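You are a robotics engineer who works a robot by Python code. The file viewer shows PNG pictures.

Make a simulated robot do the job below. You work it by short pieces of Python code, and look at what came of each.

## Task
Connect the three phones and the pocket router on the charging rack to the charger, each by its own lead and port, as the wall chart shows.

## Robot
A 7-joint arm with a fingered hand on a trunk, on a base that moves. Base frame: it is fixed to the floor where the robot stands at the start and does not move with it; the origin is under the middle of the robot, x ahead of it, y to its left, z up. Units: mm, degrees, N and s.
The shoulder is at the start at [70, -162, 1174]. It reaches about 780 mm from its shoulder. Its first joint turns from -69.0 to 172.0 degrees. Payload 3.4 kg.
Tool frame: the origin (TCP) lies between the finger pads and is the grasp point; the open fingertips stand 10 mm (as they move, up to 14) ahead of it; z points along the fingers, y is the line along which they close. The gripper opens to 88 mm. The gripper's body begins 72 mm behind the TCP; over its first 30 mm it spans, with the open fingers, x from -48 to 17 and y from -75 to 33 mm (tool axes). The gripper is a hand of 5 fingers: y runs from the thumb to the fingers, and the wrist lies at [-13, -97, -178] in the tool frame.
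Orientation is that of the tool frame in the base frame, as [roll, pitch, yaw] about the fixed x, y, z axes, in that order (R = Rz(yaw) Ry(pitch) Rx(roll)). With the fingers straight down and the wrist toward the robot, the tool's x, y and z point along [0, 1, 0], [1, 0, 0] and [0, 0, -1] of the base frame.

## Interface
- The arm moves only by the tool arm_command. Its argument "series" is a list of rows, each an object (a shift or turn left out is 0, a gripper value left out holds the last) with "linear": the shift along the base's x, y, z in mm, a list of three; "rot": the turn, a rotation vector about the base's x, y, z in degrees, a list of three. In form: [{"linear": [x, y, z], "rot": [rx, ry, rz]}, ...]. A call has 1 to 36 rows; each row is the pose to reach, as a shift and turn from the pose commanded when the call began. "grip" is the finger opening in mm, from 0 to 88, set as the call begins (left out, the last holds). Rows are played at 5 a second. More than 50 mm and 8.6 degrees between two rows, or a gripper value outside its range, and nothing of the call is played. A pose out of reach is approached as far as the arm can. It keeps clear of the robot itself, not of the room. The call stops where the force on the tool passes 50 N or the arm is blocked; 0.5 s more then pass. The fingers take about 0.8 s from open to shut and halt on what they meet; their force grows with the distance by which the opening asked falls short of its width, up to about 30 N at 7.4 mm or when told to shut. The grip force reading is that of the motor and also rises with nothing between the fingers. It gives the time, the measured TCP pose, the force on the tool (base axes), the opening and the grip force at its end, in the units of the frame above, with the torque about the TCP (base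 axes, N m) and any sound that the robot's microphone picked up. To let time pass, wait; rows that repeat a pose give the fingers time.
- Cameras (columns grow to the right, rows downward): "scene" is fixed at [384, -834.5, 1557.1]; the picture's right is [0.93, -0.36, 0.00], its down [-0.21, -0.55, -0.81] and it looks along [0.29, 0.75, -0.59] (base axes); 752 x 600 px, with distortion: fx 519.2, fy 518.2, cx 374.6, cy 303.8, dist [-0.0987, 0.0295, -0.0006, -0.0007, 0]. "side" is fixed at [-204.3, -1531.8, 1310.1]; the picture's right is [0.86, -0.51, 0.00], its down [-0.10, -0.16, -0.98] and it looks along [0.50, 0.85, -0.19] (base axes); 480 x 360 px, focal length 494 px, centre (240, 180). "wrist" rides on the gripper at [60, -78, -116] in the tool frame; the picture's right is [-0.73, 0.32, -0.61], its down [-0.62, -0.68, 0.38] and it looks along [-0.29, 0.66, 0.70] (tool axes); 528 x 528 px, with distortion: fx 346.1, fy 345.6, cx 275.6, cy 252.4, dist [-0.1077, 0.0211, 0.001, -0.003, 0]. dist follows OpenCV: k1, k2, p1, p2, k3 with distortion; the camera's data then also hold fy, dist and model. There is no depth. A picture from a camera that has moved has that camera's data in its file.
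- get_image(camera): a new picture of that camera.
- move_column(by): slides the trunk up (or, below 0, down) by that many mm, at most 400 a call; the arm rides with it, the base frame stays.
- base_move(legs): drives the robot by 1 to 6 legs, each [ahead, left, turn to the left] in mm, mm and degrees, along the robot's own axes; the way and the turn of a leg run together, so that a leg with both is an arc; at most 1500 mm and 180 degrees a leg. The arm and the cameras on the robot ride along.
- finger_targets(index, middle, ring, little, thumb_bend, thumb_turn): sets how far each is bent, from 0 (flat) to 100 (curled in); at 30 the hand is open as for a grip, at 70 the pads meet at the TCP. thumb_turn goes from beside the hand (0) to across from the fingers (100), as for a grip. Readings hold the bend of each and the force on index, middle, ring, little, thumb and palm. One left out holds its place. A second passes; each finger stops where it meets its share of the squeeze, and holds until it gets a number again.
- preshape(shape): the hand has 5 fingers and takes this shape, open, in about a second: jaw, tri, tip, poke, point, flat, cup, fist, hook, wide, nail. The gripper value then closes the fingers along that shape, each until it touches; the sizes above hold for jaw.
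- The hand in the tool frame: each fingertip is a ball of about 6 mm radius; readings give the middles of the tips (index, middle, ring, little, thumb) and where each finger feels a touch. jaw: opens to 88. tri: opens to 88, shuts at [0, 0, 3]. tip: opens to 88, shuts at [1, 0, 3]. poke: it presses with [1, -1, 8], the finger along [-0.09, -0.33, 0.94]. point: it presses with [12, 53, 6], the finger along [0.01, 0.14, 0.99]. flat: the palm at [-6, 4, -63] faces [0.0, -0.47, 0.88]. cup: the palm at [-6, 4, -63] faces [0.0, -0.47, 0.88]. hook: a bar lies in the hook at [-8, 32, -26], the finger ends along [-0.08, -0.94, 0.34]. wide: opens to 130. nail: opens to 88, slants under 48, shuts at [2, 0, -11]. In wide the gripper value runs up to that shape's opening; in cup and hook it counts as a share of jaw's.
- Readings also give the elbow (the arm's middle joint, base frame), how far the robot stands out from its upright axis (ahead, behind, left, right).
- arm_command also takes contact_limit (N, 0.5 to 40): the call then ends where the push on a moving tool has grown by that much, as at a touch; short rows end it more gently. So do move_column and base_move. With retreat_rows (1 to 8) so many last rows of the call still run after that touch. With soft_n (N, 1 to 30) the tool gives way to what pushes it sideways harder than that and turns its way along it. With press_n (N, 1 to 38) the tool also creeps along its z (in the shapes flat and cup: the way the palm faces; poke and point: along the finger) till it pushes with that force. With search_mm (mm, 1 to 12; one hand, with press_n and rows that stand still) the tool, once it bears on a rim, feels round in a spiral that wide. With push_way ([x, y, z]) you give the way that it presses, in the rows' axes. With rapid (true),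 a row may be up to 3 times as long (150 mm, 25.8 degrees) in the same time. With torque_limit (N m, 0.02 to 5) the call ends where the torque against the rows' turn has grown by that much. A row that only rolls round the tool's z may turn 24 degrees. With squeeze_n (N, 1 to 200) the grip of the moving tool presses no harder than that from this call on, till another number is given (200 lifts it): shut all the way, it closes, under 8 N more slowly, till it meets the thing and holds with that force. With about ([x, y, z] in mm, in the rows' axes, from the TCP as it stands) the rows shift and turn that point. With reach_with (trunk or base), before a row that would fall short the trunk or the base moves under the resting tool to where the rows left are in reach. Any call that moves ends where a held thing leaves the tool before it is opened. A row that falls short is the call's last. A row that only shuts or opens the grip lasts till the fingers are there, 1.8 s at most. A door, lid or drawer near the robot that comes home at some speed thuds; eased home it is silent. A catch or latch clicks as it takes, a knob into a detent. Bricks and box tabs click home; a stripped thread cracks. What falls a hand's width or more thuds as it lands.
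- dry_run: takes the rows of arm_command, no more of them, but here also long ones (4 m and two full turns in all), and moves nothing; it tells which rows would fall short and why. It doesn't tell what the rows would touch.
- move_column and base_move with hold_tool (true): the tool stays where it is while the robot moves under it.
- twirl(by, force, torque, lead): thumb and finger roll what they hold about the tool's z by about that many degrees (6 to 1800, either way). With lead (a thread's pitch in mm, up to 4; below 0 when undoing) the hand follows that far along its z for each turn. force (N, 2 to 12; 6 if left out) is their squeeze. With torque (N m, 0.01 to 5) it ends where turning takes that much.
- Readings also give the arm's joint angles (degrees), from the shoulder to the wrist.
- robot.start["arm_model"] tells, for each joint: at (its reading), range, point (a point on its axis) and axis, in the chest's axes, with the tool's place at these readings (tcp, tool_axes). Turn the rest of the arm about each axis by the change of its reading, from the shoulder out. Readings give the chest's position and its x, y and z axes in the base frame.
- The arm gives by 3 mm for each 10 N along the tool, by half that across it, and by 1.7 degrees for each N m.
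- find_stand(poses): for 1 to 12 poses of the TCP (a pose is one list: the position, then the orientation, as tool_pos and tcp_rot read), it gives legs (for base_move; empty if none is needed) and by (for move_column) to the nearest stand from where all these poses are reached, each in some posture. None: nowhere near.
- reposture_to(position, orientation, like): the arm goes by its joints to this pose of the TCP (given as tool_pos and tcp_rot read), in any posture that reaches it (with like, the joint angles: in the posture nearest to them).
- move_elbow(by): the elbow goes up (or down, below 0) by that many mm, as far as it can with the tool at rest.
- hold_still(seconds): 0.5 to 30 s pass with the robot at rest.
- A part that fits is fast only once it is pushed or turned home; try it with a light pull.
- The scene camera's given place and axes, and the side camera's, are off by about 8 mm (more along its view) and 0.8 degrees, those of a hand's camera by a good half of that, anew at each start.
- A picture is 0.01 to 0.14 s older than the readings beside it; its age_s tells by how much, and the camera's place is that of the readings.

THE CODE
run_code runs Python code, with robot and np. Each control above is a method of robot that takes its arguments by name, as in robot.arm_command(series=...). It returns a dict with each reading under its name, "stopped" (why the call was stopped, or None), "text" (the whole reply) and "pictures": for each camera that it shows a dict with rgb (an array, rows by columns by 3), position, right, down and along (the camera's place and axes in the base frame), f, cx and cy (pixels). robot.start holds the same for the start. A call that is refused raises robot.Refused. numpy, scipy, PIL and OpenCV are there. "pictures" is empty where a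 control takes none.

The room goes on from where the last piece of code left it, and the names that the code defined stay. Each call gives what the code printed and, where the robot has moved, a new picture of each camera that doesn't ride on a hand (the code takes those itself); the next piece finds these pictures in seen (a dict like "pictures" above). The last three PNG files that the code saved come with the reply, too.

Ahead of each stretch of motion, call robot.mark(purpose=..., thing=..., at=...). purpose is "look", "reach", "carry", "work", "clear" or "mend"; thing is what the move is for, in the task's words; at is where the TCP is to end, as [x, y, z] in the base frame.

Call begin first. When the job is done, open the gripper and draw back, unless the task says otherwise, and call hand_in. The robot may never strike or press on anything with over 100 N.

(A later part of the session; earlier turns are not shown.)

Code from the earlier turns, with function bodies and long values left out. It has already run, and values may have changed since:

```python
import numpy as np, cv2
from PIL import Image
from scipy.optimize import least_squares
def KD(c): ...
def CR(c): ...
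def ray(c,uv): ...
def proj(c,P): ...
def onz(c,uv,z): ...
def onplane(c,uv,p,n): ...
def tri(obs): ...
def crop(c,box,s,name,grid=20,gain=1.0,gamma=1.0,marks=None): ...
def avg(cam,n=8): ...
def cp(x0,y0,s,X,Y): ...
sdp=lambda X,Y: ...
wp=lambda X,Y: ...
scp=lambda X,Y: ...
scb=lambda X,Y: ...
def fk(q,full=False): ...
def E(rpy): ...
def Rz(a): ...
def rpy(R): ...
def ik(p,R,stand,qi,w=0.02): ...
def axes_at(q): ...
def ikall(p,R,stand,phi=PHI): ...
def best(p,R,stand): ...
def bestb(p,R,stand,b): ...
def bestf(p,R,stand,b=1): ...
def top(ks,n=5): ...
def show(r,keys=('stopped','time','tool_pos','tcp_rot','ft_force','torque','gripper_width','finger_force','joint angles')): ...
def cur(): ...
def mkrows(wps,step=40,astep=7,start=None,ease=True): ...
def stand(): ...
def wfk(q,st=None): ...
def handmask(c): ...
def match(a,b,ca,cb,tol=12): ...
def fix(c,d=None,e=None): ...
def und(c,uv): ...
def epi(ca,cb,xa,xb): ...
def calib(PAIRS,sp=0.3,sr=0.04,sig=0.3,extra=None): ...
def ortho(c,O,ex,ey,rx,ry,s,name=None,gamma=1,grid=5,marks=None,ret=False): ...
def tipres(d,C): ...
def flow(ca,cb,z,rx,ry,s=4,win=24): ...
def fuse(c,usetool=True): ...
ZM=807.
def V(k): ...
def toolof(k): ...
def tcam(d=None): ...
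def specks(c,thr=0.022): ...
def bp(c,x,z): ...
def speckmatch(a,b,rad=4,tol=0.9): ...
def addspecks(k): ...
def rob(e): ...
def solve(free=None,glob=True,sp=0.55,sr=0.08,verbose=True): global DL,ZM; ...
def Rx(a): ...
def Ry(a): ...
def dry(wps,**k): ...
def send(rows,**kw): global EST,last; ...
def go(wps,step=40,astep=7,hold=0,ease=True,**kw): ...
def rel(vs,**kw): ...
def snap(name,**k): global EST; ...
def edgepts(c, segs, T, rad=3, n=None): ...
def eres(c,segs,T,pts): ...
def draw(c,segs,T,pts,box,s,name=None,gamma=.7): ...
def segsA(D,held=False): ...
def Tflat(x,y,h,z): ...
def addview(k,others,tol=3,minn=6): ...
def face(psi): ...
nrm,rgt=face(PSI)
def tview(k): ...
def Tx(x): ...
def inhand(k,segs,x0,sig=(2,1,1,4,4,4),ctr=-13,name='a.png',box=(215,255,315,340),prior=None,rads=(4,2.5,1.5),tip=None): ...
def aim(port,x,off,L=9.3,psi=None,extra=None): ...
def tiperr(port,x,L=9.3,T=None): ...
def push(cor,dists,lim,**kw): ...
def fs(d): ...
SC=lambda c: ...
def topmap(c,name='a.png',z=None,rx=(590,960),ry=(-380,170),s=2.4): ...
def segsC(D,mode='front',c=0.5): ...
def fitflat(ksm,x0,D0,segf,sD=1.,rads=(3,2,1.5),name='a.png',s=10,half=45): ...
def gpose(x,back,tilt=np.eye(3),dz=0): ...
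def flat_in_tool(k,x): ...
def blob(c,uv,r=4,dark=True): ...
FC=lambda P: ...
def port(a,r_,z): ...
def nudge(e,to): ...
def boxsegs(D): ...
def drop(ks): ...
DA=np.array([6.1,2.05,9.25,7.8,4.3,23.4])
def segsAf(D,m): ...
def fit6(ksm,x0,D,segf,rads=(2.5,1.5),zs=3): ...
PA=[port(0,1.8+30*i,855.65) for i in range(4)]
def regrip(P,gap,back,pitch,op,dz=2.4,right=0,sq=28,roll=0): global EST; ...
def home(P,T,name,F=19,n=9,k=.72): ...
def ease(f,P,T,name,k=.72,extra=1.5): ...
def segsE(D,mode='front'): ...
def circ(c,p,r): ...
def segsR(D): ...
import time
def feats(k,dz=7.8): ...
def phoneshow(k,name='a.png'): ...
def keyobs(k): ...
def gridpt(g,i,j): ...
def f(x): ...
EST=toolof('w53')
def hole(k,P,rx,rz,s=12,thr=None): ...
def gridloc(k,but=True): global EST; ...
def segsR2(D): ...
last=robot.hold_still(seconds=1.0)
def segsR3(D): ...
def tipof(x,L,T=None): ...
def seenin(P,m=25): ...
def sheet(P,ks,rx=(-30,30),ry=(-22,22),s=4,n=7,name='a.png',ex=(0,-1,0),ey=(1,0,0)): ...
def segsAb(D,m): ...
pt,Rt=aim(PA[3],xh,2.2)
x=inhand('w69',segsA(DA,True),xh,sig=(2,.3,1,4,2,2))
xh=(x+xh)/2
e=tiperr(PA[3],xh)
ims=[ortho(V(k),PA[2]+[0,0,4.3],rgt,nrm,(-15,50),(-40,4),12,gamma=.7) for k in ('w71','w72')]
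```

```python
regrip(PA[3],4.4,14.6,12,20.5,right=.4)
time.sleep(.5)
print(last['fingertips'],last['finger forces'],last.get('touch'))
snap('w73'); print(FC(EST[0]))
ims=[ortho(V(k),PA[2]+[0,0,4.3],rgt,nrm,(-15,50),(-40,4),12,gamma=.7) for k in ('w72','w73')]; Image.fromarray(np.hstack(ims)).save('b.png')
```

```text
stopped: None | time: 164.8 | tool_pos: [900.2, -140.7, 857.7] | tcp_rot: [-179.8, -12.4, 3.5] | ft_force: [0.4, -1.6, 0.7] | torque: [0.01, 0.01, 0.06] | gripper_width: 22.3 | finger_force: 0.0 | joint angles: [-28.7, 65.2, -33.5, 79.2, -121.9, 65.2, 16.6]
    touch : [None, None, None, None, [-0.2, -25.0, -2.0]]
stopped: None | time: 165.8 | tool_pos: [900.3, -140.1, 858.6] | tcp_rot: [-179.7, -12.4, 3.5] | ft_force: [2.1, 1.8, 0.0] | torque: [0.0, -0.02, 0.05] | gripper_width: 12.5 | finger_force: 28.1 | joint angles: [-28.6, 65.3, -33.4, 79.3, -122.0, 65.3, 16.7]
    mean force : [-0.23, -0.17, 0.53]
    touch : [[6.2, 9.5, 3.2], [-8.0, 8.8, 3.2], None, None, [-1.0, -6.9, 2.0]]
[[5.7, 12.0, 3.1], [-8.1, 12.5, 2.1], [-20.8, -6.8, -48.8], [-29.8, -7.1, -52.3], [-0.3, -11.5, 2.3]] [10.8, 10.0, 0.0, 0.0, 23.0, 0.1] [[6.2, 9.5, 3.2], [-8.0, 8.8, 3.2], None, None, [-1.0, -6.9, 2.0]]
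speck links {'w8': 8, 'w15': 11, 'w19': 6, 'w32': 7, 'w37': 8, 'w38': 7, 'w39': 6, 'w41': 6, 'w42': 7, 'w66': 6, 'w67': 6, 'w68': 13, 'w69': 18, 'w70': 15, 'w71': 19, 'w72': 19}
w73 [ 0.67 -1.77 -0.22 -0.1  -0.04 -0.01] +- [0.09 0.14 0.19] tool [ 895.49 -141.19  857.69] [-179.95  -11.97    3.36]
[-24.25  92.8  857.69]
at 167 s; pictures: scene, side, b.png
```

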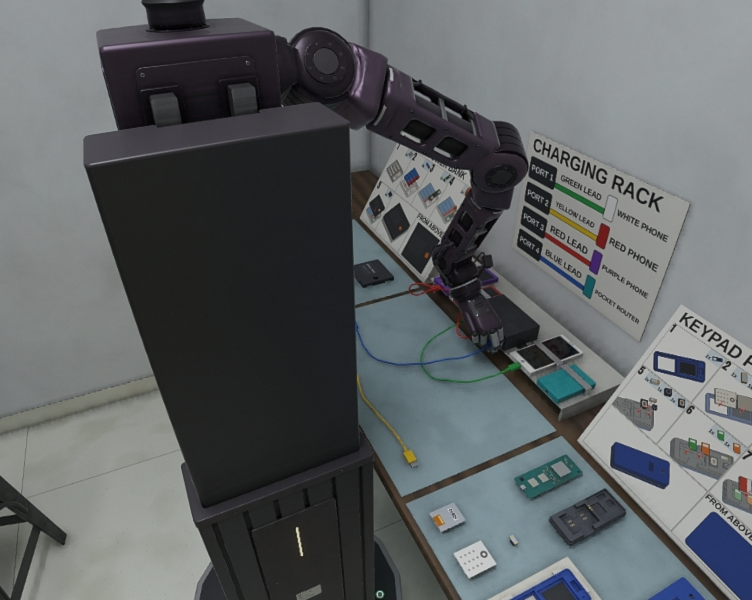

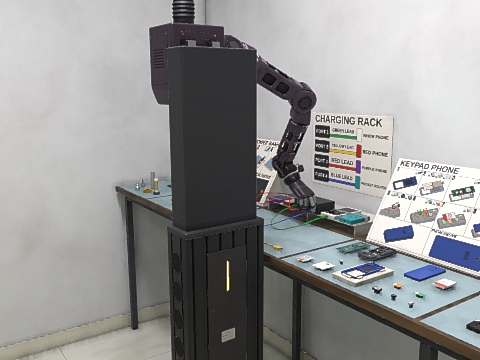

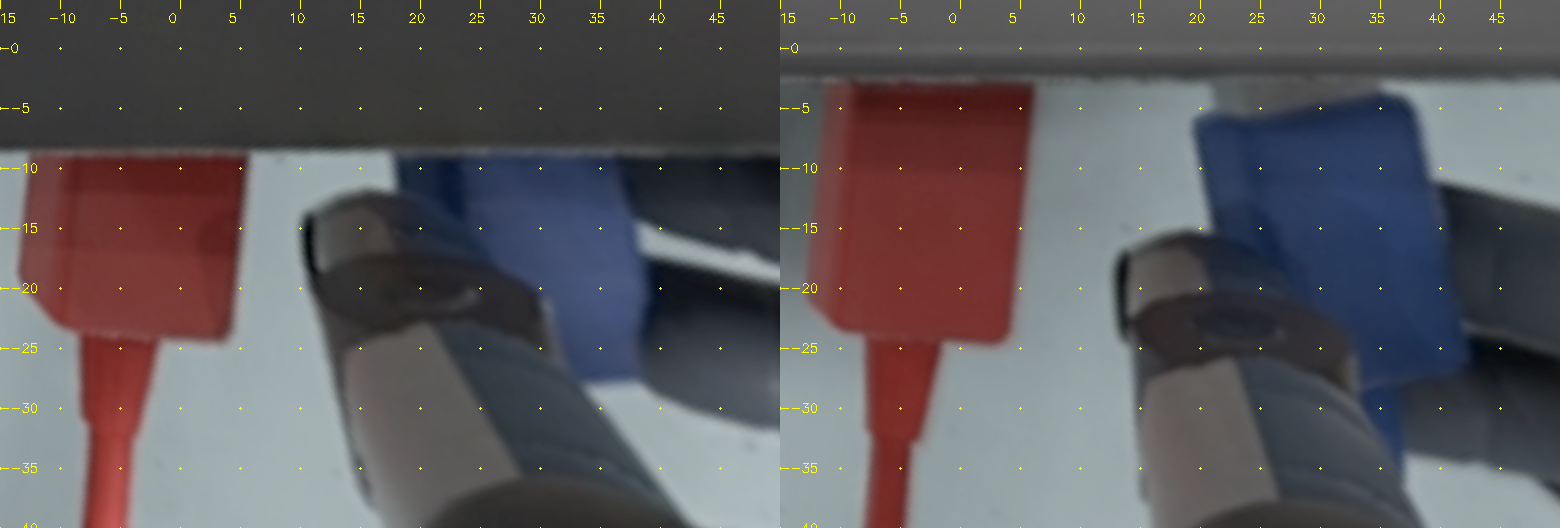

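```python
last=robot.hold_still(seconds=.5); print({k:last[k] for k in ('tool_pos','tcp_rot','mean force','torque','gripper_width','finger_force','bend','finger forces','fingertips','touch')})
drop(['w73']); snap('w73'); print(FC(EST[0]))
ims=[ortho(V(k),PA[2]+[0,0,4.3],rgt,nrm,(-15,55),(-45,4),11,gamma=.7) for k in ('w72','w73')]; Image.fromarray(np.hstack(ims)).save('b.png')
crop(V('w73'),(150,180,400,430),4,'a.png',gamma=.7)
```

```text
{'tool_pos': [896.1, -141.7, 857.7], 'tcp_rot': [-179.9, -12.0, 3.3], 'mean force': [-7.54, -3.1, -0.12], 'torque': [0.0, 0.03, 0.0], 'gripper_width': 8.2, 'finger_force': 27.7, 'bend': [64.0, 68.0, 100.0, 100.0, 65.0, 100.0], 'finger forces': [15.2, 24.8, 0.0, 0.0, 25.4, 0.0], 'fingertips': [[5.3, 12.7, 3.9], [-6.3, 8.8, 1.9], [-20.1, -3.6, -54.5], [-31.1, -5.2, -59.0], [1.7, -8.8, 2.0]], 'touch': [[4.3, 9.1, 3.6], [-5.1, 7.6, 2.6], None, None, [2.3, -6.5, 2.0]]}
speck links {'w8': 8, 'w15': 11, 'w19': 7, 'w32': 8, 'w37': 7, 'w38': 6, 'w39': 6, 'w41': 7, 'w42': 8, 'w66': 6, 'w67': 6, 'w68': 14, 'w69': 20, 'w70': 18, 'w71': 20, 'w72': 21}
w73 [-0.13 -0.19  0.36 -0.03 -0.03  0.04] +- [0.08 0.14 0.19] tool [ 896.11 -140.89  857.92] [-179.96  -11.98    3.36]
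[-23.61  92.54 857.92]
at 167 s; pictures: scene, side, b.png, a.png
```

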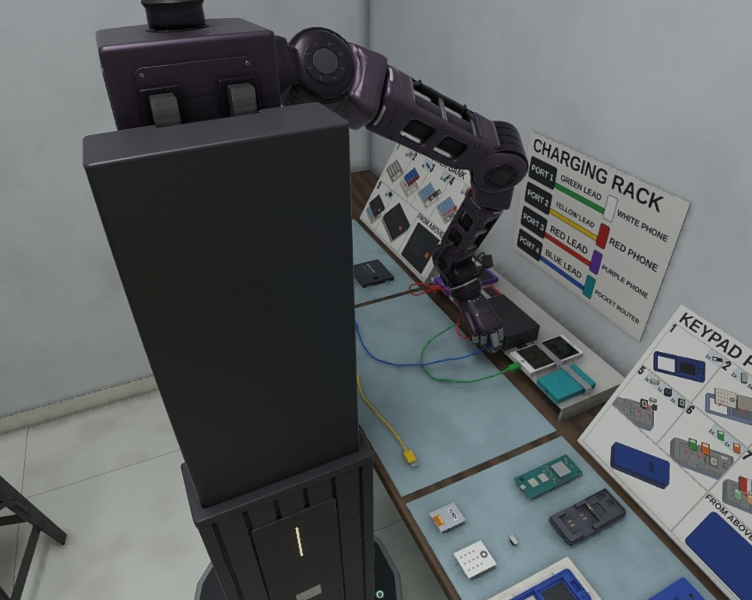

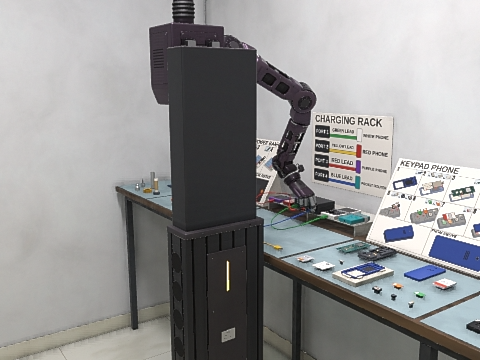

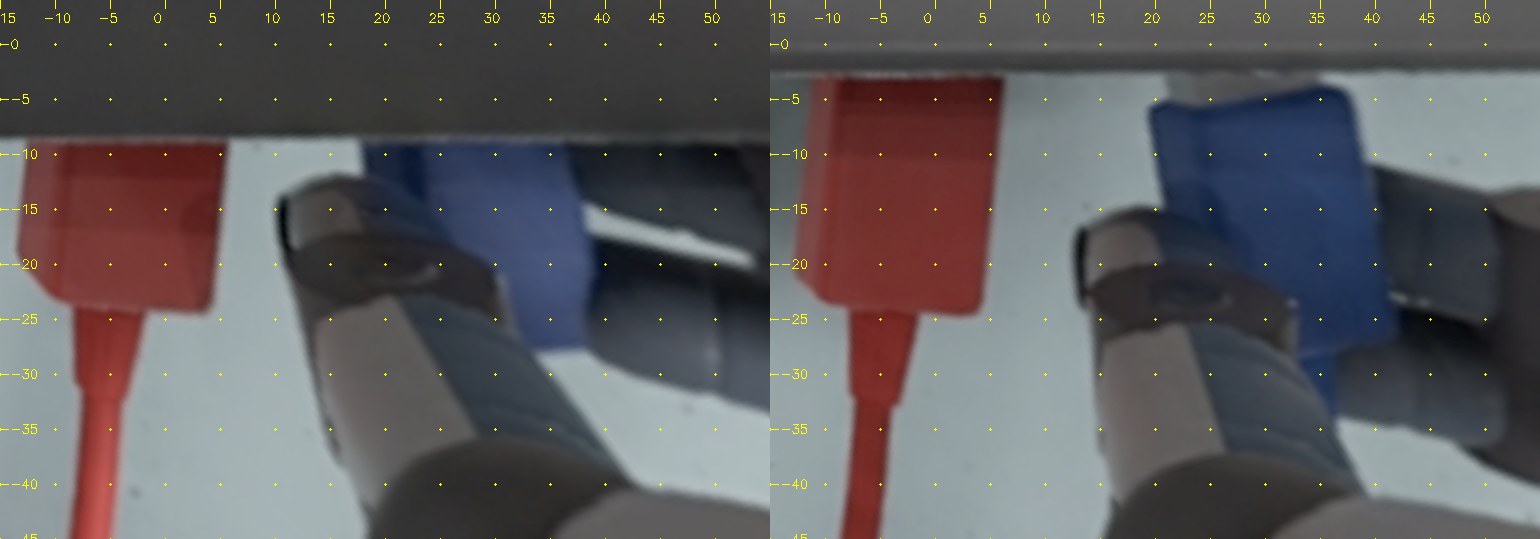

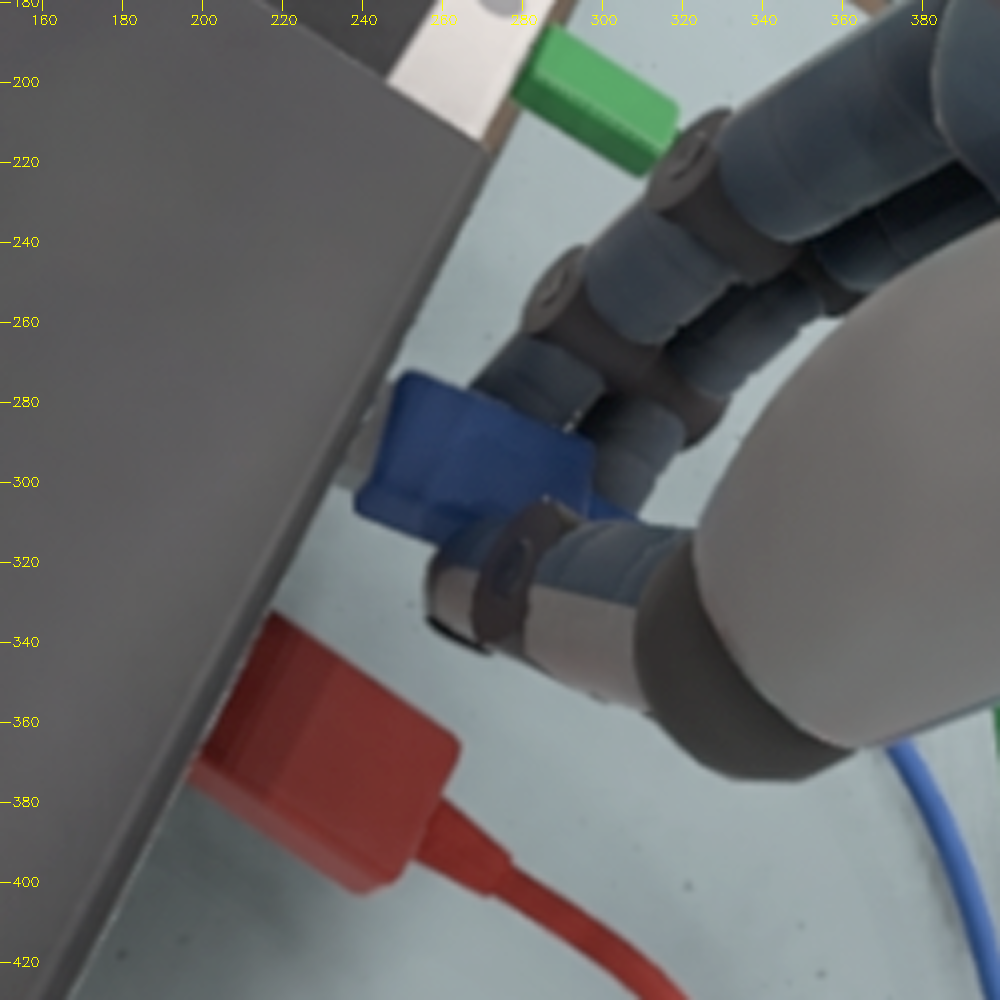

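```python
rows=[{'linear':[float(v) for v in -t*3.2*rgt]} for t in (.4,.8,1,1,1,1,1,1,1,1)]
send(rows,press_n=19,push_way=[float(v) for v in nrm])
print(last['fingertips'],last['finger forces'],last.get('touch'))
snap('w74'); print(FC(EST[0]))
ims=[ortho(V(k),PA[2]+[0,0,4.3],rgt,nrm,(-15,55),(-45,4),11,gamma=.7) for k in ('w73','w74')]; Image.fromarray(np.hstack(ims)).save('b.png')
```

```text
stopped: None | time: 169.4 | tool_pos: [900.5, -140.0, 856.4] | tcp_rot: [179.9, -11.8, 3.2] | ft_force: [-17.5, -6.1, 0.1] | torque: [0.0, 0.05, -0.14] | gripper_width: 8.2 | finger_force: 27.5 | joint angles: [-27.8, 64.8, -33.4, 77.4, -120.5, 65.3, 14.3]
    mean force : [-15.88, -6.14, 0.07]
    touch : [[5.5, 9.6, 3.9], [-5.6, 8.3, 1.4], None, None, [1.1, -5.4, 2.0]]
    heard : snap
[[5.3, 12.7, 3.9], [-6.3, 8.8, 1.9], [-20.1, -3.6, -54.5], [-31.1, -5.2, -59.0], [0.6, -9.2, 1.1]] [15.9, 33.1, 0.0, 0.0, 24.3, 0.0] [[5.5, 9.6, 3.9], [-5.6, 8.3, 1.4], None, None, [1.1, -5.4, 2.0]]
speck links {'w15': 12, 'w32': 7, 'w37': 9, 'w42': 8, 'w66': 7, 'w67': 7, 'w68': 13, 'w69': 18, 'w70': 16, 'w71': 18, 'w72': 18, 'w73': 27}
w74 [-0.03  0.16  1.15  0.    0.03 -0.05] +- [0.09 0.14 0.2 ] tool [ 900.24 -138.88  857.63] [179.89 -11.71   3.14]
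[-19.36  90.8  857.63]
at 169 s; pictures: scene, side, b.png
```

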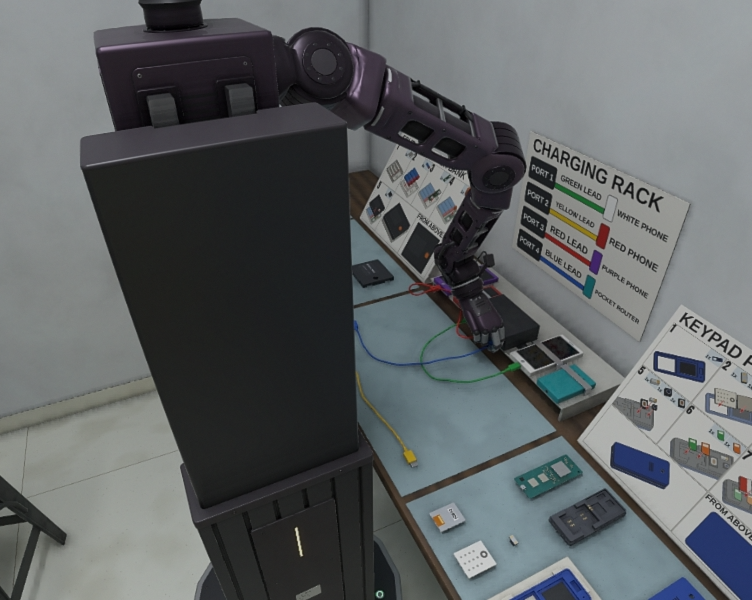

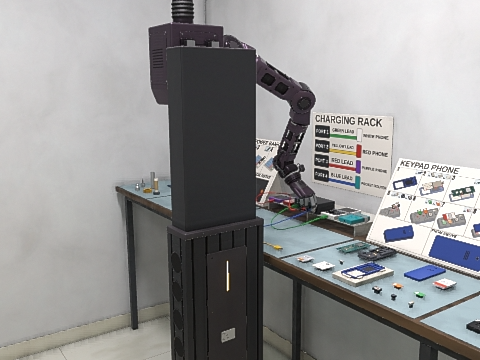

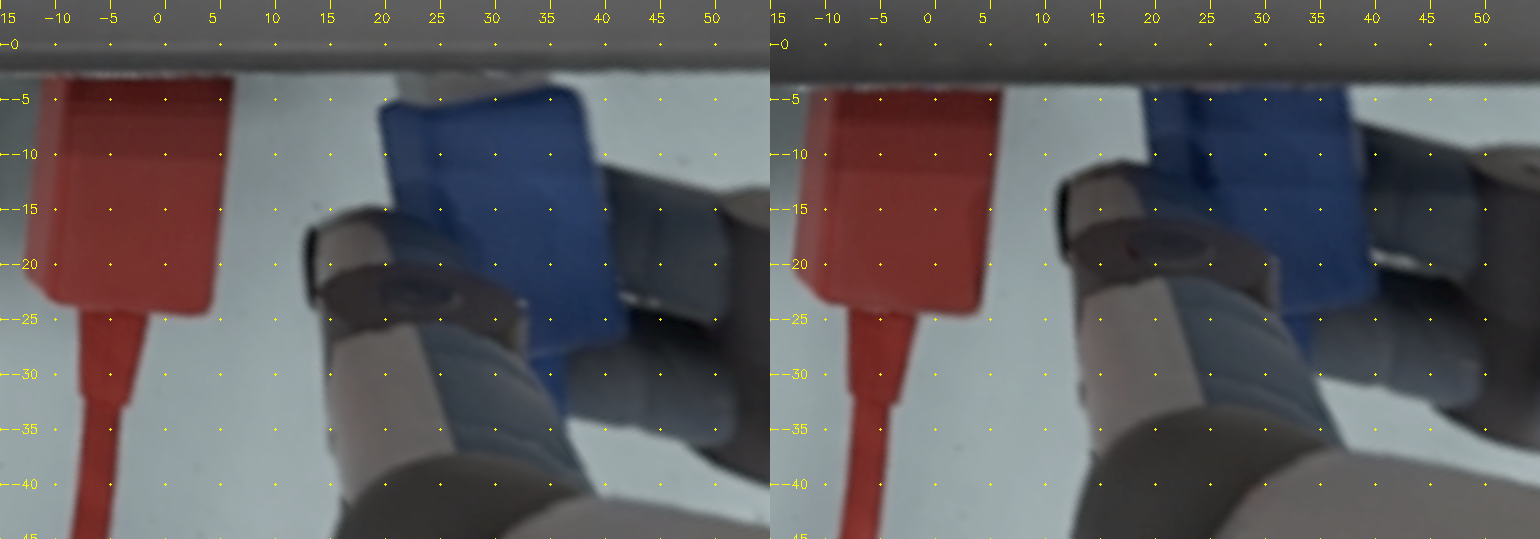

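```python
robot.mark(purpose='clear',thing='blue lead, charger plug',at=[float(v) for v in EST[0]-25*nrm+[0,0,35]])
rel([-3.5*nrm+1.2*rgt,-7*nrm+2.4*rgt])
rel([-1.5*nrm+.8*rgt,-2.5*nrm+1.5*rgt+[0,0,1],-3*nrm+1.5*rgt+[0,0,6],-8*nrm+2*rgt+[0,0,20],-22*nrm+2*rgt+[0,0,34]],grip=20)
snap('w75'); print(FC(EST[0]))
ortho(V('w75'),PA[2]+[0,0,4.3],rgt,nrm,(-75,55),(-45,4),11,'b.png',gamma=.7)
S=avg('scene',8); topmap(SC(S),'c.png')
Sd=avg('side',8); crop(Sd,(240,200,340,270),12,'a.png',gamma=.8)
```

```text
stopped: None | time: 170.1 | tool_pos: [899.7, -139.2, 857.5] | tcp_rot: [-179.9, -11.9, 3.4] | ft_force: [-6.5, -0.5, 0.2] | torque: [0.0, -0.02, -0.02] | gripper_width: 8.0 | finger_force: 27.7 | joint angles: [-28.4, 65.1, -33.5, 78.6, -121.3, 65.1, 15.7]
    touch : [[4.3, 9.2, 3.6], [-6.4, 6.8, 2.8], None, None, [2.2, -6.5, 2.1]]
stopped: None | time: 171.7 | tool_pos: [880.7, -143.4, 891.7] | tcp_rot: [-179.7, -12.3, 3.3] | ft_force: [-0.3, -1.2, 0.1] | torque: [0.03, -0.01, -0.01] | gripper_width: 20.0 | finger_force: 0.1 | joint angles: [-35.4, 72.8, -32.4, 92.4, -120.5, 64.7, 26.0]
speck links {'w8': 8, 'w15': 12, 'w16': 9, 'w17': 8, 'w19': 12, 'w32': 9, 'w35': 12, 'w36': 11, 'w37': 7, 'w38': 6, 'w39': 10, 'w40': 9, 'w41': 9, 'w42': 9, 'w44': 17, 'w66': 6, 'w67': 7, 'w68': 17, 'w69': 19, 'w70': 18, 'w71': 18, 'w72': 18, 'w73': 21, 'w74': 20}
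w75 [-0.4   0.48  0.77 -0.04  0.02  0.04] +- [0.07 0.14 0.12] tool [ 880.6  -142.6   892.49] [-179.82  -12.26    3.52]
[-39.2   93.25 892.49]
at 172 s; pictures: scene, side, b.png, c.png, a.png
```

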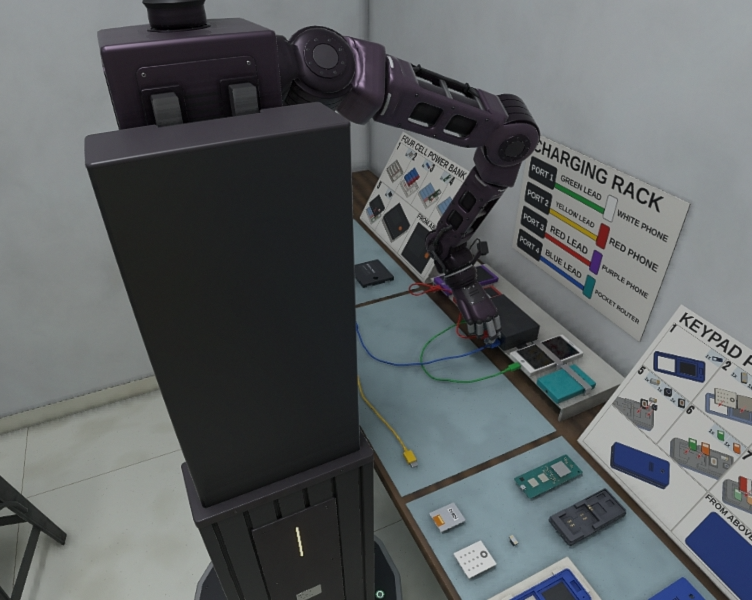

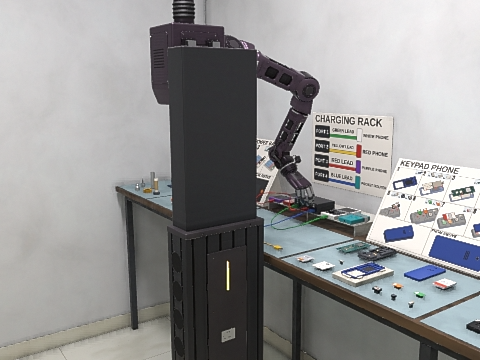

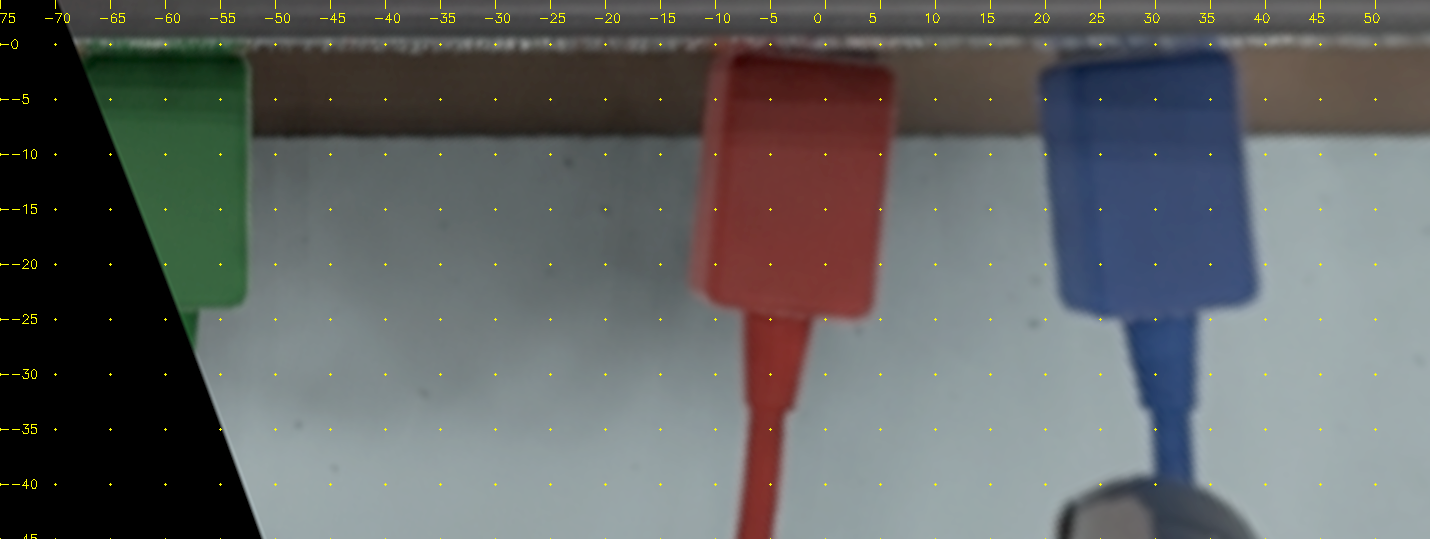

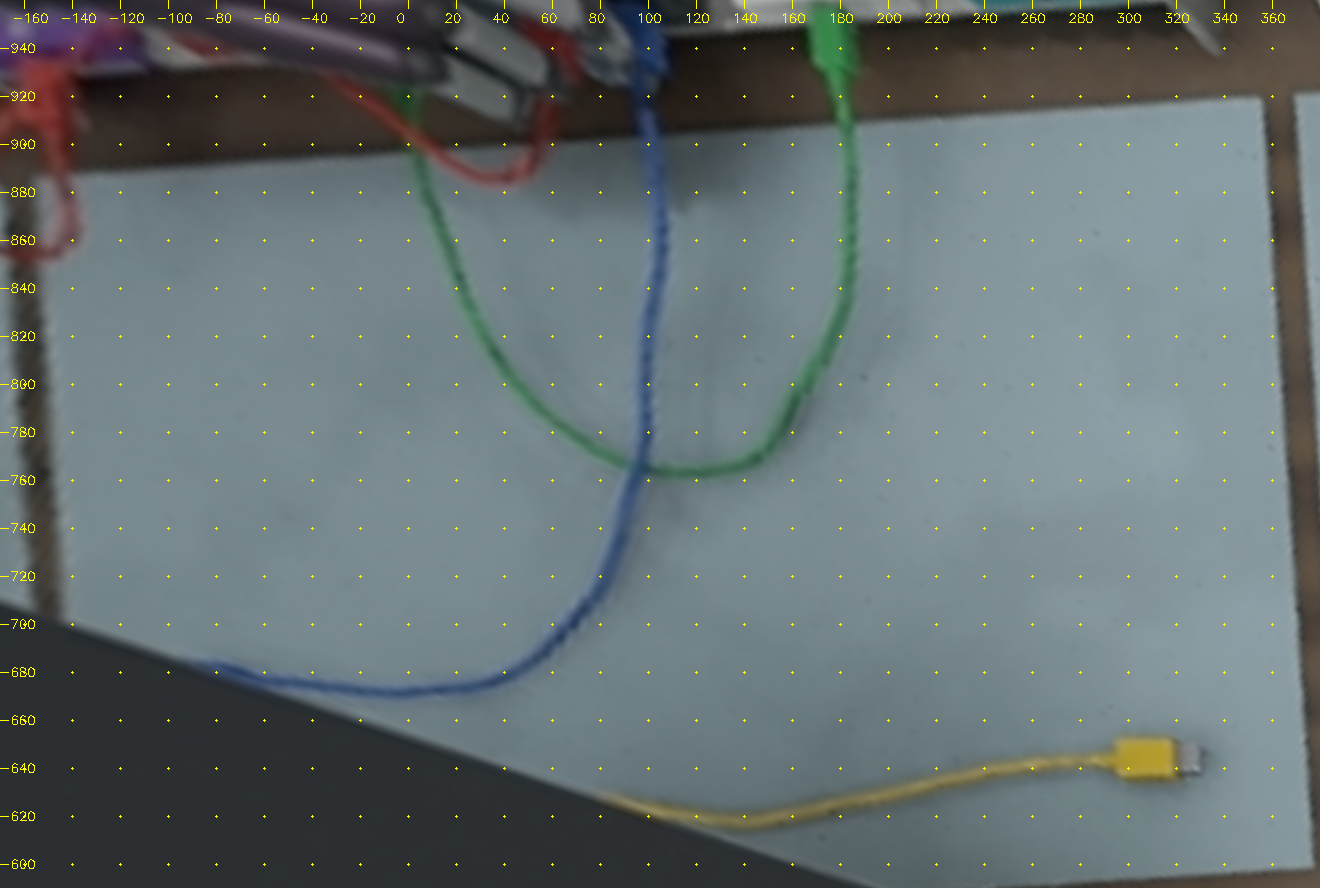

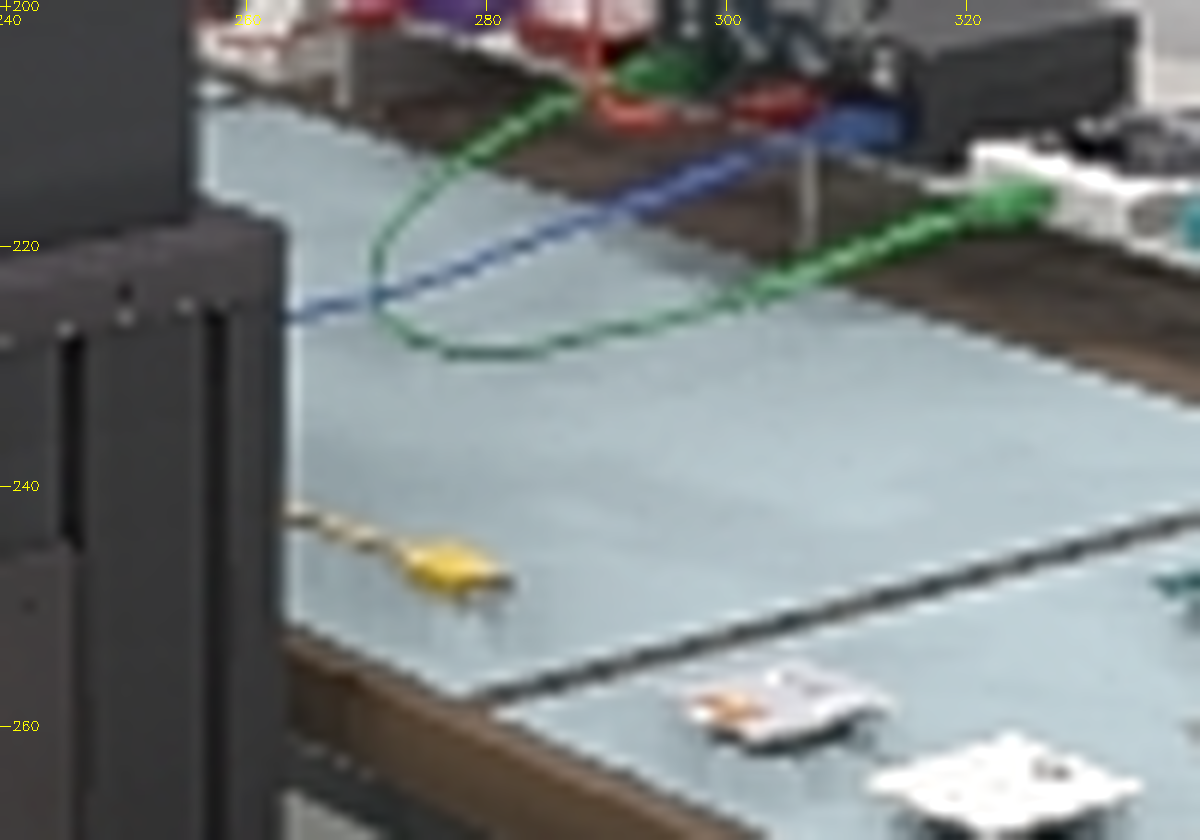

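```python
wps=[([800,-110,903],E([180,0,18])@Ry(6)),([712,35,885],E([180,0,62])),([684,95,848],E([180,0,80]))]
d=dry(wps); print(bestf(np.array([684,95,812.]),E([180,0,82]),stand()))
if 'every row is in reach' in d['text']:
    robot.mark(purpose='reach',thing='blue lead, round plug',at=[684,98,812])
    go(wps,hold=1,grip=22)
    time.sleep(.2); snap('w76'); crop(V('w76'),(0,0,528,528),2,'b.png',gamma=.7)
    ortho(V('w76'),[684,100,ZM+5],(0,-1,0),(1,0,0),(-45,45),(-60,25),12,'a.png',gamma=.7)
```

```text
13 rows: every row is in reach
(np.float64(13.738053679887145), array([  51.55,   34.21, -131.85,   79.86, -129.93,   67.26,    5.56]), array([ 702.  ,   80.48, 1225.06]), np.int64(44))
stopped: None | time: 175.6 | tool_pos: [682.6, 94.2, 847.5] | tcp_rot: [179.8, 0.1, 79.8] | ft_force: [-0.3, -0.3, 0.0] | torque: [0.01, 0.0, 0.0] | gripper_width: 21.2 | finger_force: 0.0 | joint angles: [54.0, 40.1, -126.9, 89.6, -131.0, 74.7, 5.5]
speck links {'w2': 10, 'w3': 48, 'w5': 35, 'w6': 20, 'w32': 30, 'w33': 52, 'w34': 48, 'w52': 10, 'w53': 11, 'w54': 15, 'w55': 12, 'w56': 12, 'w57': 9, 'w58': 10, 'w59': 12, 'w60': 8, 'w61': 13, 'w62': 14, 'w63': 16, 'w64': 14, 'w65': 15}
w76 [ 0.48 -0.28 -0.1  -0.01  0.02 -0.05] +- [0.05 0.06 0.08] tool [682.97  95.02 847.85] [179.8    0.16  79.76]
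at 176 s; pictures: scene, side, b.png, a.png
```

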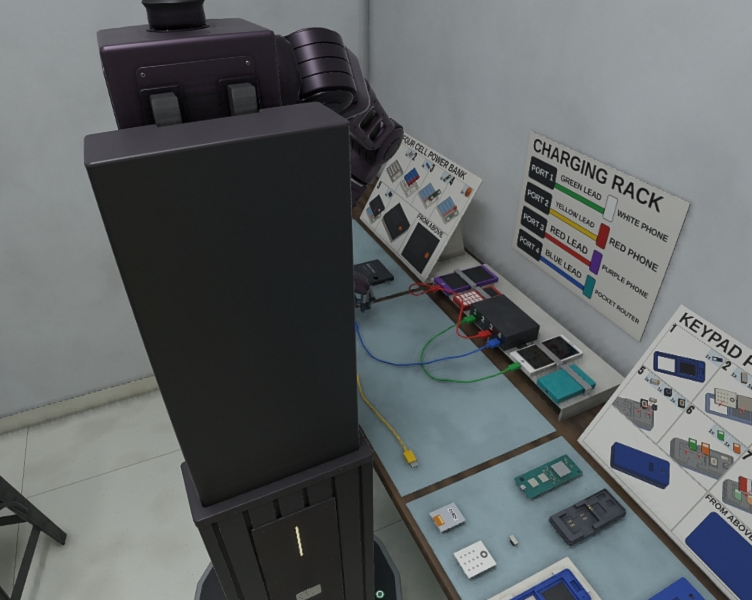

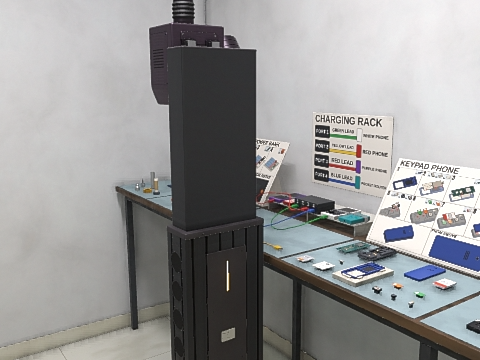

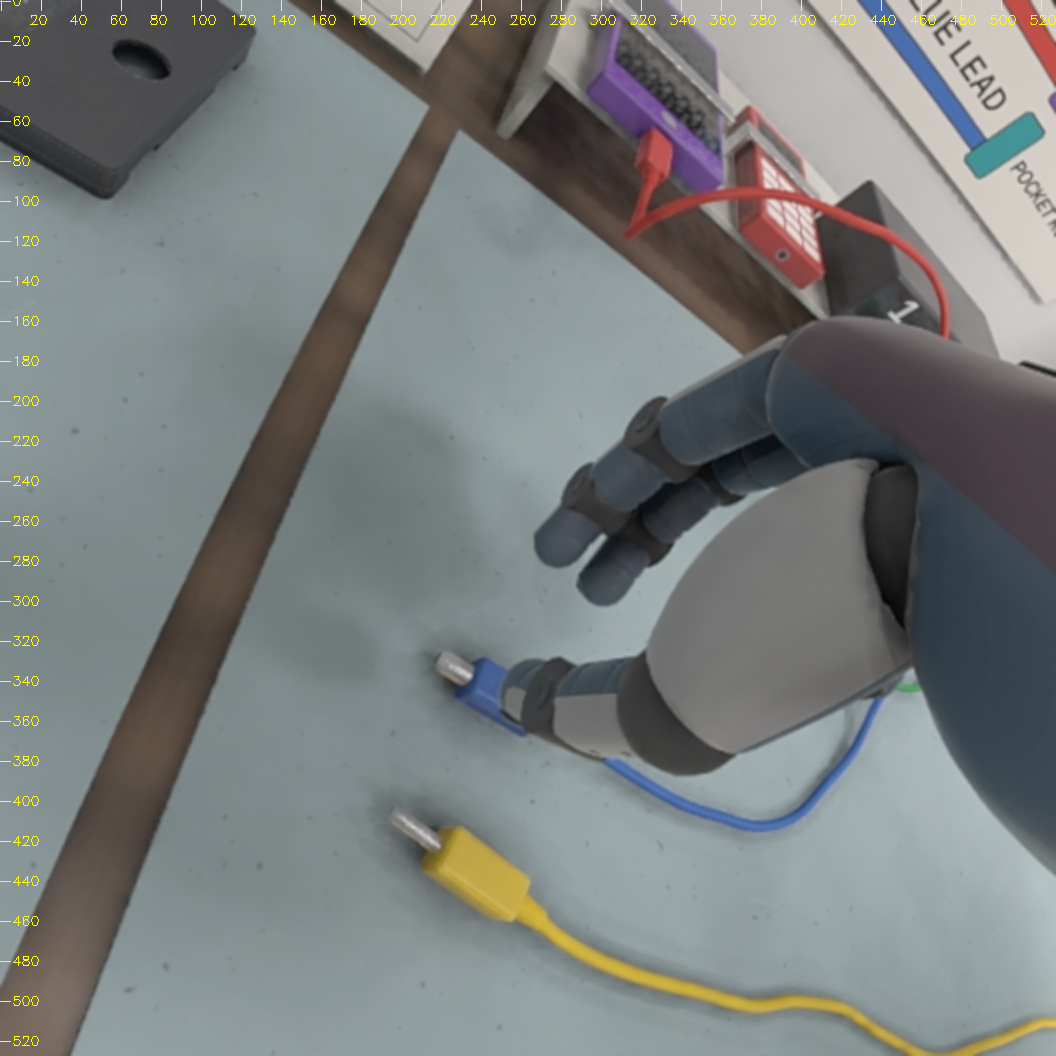

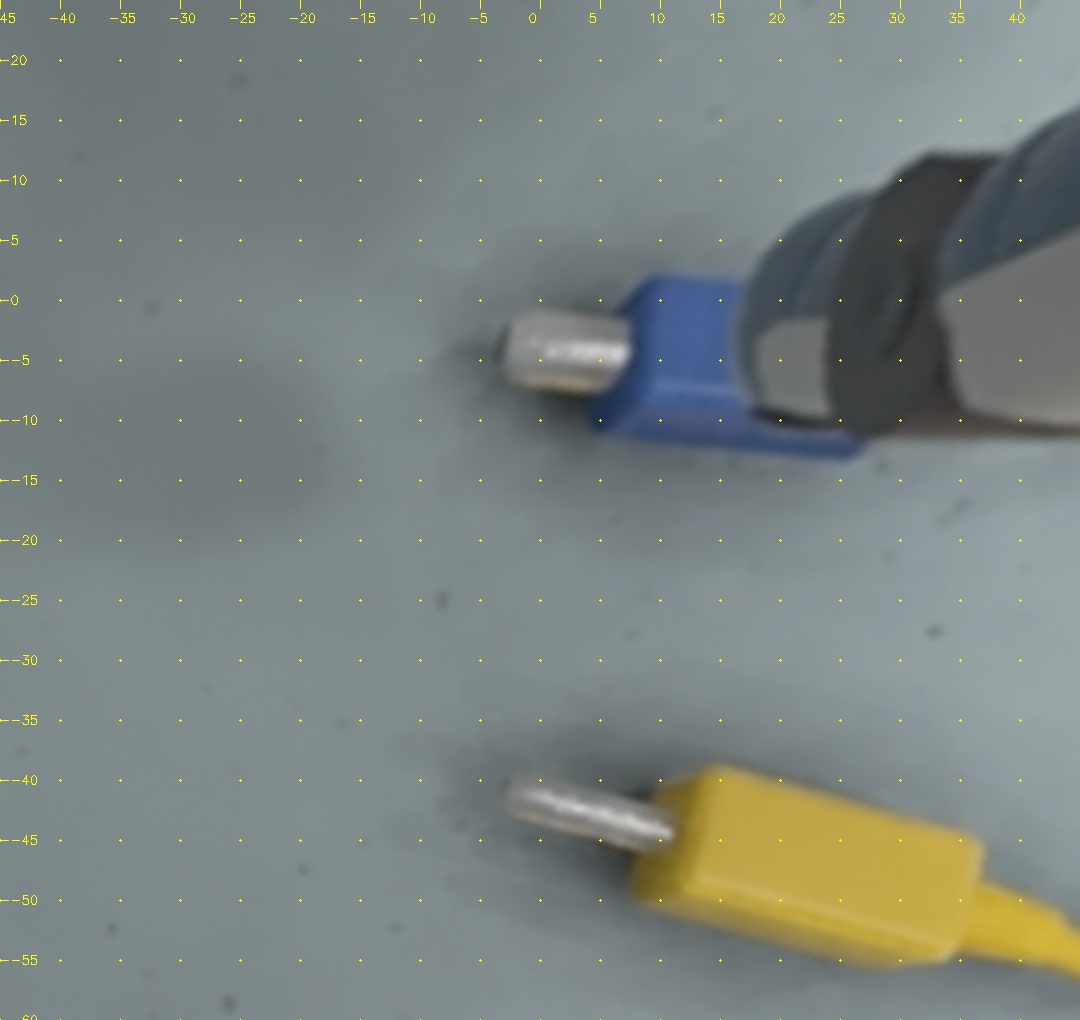

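```python
def segsP(D,cam,rng=None,rb=.35):
    r,ch,L,W,T,LB=D; v=np.array(cam[1:],float); v/=np.linalg.norm(v); n=np.array([-v[1],v[0]])
    P=lambda x,q:(x,q[0],q[1]); s=[]
    front=cam[0]>L
    x0=2.0 if front else 5
    if rng is None or rng.get('pin',True):
        s+=[(P(x0,r*n),P(L-1.6,r*n)),(P(x0,-r*n),P(L-1.6,-r*n))]
        if front:
            s+=[(P(L,-(r-ch)*v*.97+.25*r*n),P(L,-(r-ch)*v*.97-.25*r*n)),(P(0,r*v*.97+.3*r*n),P(0,r*v*.97-.3*r*n))]
    sy=np.sign(cam[1]); a,b=(rng or {}).get('near',(2,LB-2)),(rng or {}).get('far',(2,LB-2))
    if a: s+=[((-a[0],sy*(W-rb),T-rb),(-a[1],sy*(W-rb),T-rb))]
    if b: s+=[((-b[0],-sy*(W-rb),-T+rb),(-b[1],-sy*(W-rb),-T+rb))]
    if (rng or {}).get('rear',True) and cam[0]>0: s+=[((-LB+rb,-W+1.5,-T+rb),(-LB+rb,W-1.5,-T+rb))]
    if (rng or {}).get('corner',True) and cam[0]>0: s+=[((-rb,-sy*(W-rb),-T+1.3),(-rb,-sy*(W-rb),-T+3)),((-rb,sy*(W-1.3),T-rb),(-rb,sy*(W-2.2),T-rb))]
    return s
def camin(k,T): return T[1].T@(V(k)['position']-T[0])
def fitround(obs,poses,D0,sD,rads=(3,2,1.5),half=40,s=7,name='a.png'):
    # obs: (view, pose index, rng)
    n=len(poses); D0=np.array(D0,float); x=np.r_[np.ravel(poses),D0]
    Tf=lambda x,i:Tflat(*x[3*i:3*i+3],ZM+x[3*n+4]); sg=lambda x,k,i,g:segsP(x[3*n:],camin(k,Tf(x,i)),g)
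    for rad in rads:
        P={k:edgepts(V(k),sg(x,k,i,g),Tf(x,i),rad) for k,i,g in obs}
        r=least_squares(lambda x:np.r_[np.concatenate([rob(eres(V(k),sg(x,k,i,g),Tf(x,i),P[k])/.3) for k,i,g in obs]),(x[3*n:]-D0)/sD],x); x=r.x
    print('round fit',x[:3*n],x[3*n:],round(np.median(abs(r.fun))*.3,2)); ims=[]
    for k,i,g in obs[:3]:
        u=proj(V(k),Tf(x,i)[0]+Tf(x,i)[1]@[-5,0,0]).astype(int); u=np.clip(u,half,528-half)
        ims.append(draw(V(k),sg(x,k,i,g),Tf(x,i),P[k],(u[0]-half,u[1]-half,u[0]+half,u[1]+half),s))
    Image.fromarray(np.hstack(ims)).save(name); return x
xB=fitround([('w33',0,{}),('w65',0,{'pin':False}),('w76',1,{'far':(2,7),'near':(2,19),'rear':False})],[(681,83,96),(679.7,93,85)],[2.75,.5,9.5,5.5,4.7,23.4],np.array([.5,.2,1,1,1,.5]))
ks=seenin([641,80,ZM+5],10); print(ks)
xY=fitround([('w76',1,{}),('w65',0,{'pin':False})],[(641,85,92),(639.7,89,76)],[1.75,.5,13.5,6,3.8,23.4],np.array([.5,.2,1,1,.3,.5]),name='b.png',rads=(4,3,2,1.5))
```

```text
round fit [680.76  83.93  93.84 679.38  93.61  84.8 ] [ 2.71  0.52  8.28  5.38  4.84 23.82] 0.08
['w0', 'w1', 'w2', 'w65', 'w76']
round fit [640.    26.36  96.16 639.28  89.36  76.07] [ 1.3   0.5  13.21  5.5   4.39 23.92] 0.17
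at 176 s; pictures: a.png, b.png
```

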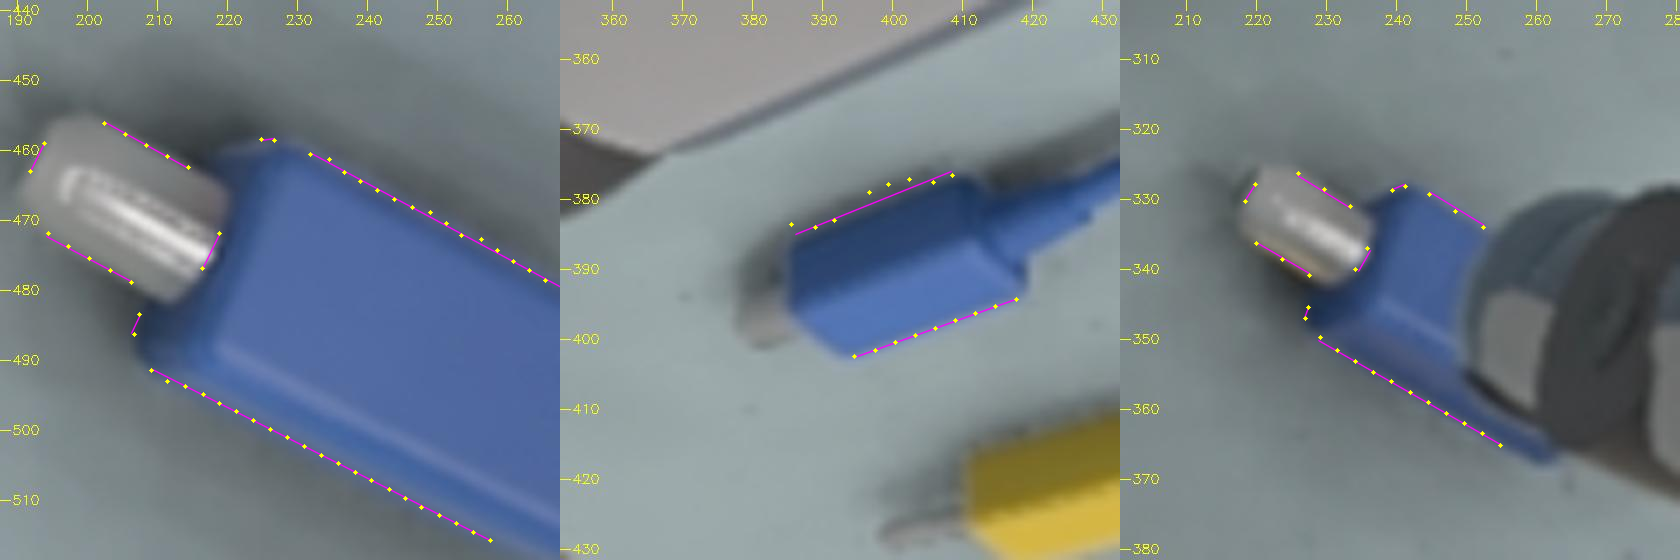

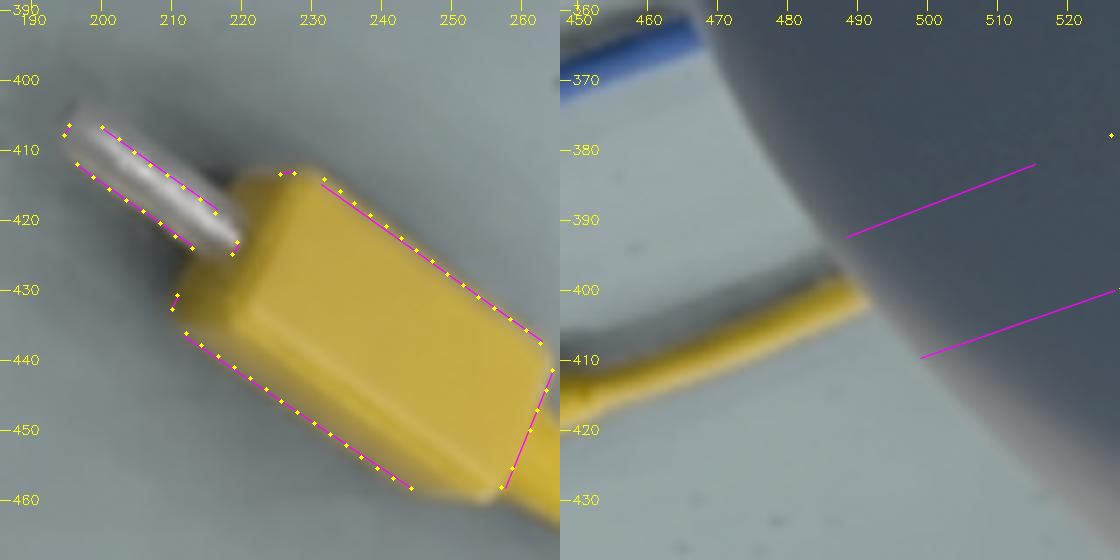

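```python
DB=xB[6:].copy(); xb=np.r_[xB[3:6],DB]
TB=Rx(-1)@Ry(3)
pg,Rg=gpose(xb,13.3,TB); print(pg,rpy(Rg))
go([(pg+[0,0,20],Rg),(pg+[0,0,4],Rg)],step=14,hold=1)
time.sleep(.3); snap('w77')
x=fitround([('w77',0,{'near':(2,12),'rear':False})],[xb[:3]],DB,np.full(6,.03),rads=(2.5,1.5),half=45,s=10)
xb=x.copy(); pg,Rg=gpose(xb,13.3,TB); print(pg,rpy(Rg),'now',EST[0],rpy(EST[1])); print(flat_in_tool('w77',xb),last['fingertips'])
```

```text
[678.17  80.36 812.6 ] [179.    -3.    84.86]
stopped: None | time: 176.8 | tool_pos: [679.4, 79.8, 814.5] | tcp_rot: [179.0, -3.2, 85.0] | ft_force: [0.1, 0.5, -1.3] | torque: [0.02, -0.02, 0.0] | gripper_width: 21.2 | finger_force: 0.1 | joint angles: [48.2, 36.0, -128.8, 84.9, -139.2, 73.1, 10.2]
speck links {'w2': 10, 'w3': 35, 'w5': 29, 'w6': 15, 'w32': 22, 'w33': 48, 'w34': 44, 'w52': 9, 'w53': 10, 'w54': 13, 'w55': 10, 'w56': 10, 'w57': 8, 'w58': 8, 'w59': 10, 'w60': 6, 'w61': 6, 'w62': 10, 'w63': 13, 'w64': 9, 'w65': 13, 'w76': 111}
w77 [ 0.21  0.21  0.61  0.07 -0.04 -0.02] +- [0.04 0.05 0.06] tool [679.36  80.38 815.71] [179.02  -3.26  84.98]
round fit [679.56  93.95  84.15] [ 2.72  0.52  8.29  5.38  4.85 23.82] 0.09
[678.21  80.72 812.6 ] [179.    -3.    84.21] now [679.36  80.38 815.71] [179.02  -3.26  84.98]
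[13.07 -1.13  8.5   0.93 -3.27  0.77] [[6.9, 17.4, 4.1], [-7.2, 17.3, 4.5], [-21.0, -5.1, -46.6], [-30.3, -6.7, -51.6], [0.1, -17.3, 2.1]]
at 177 s; pictures: scene, side, a.png
```

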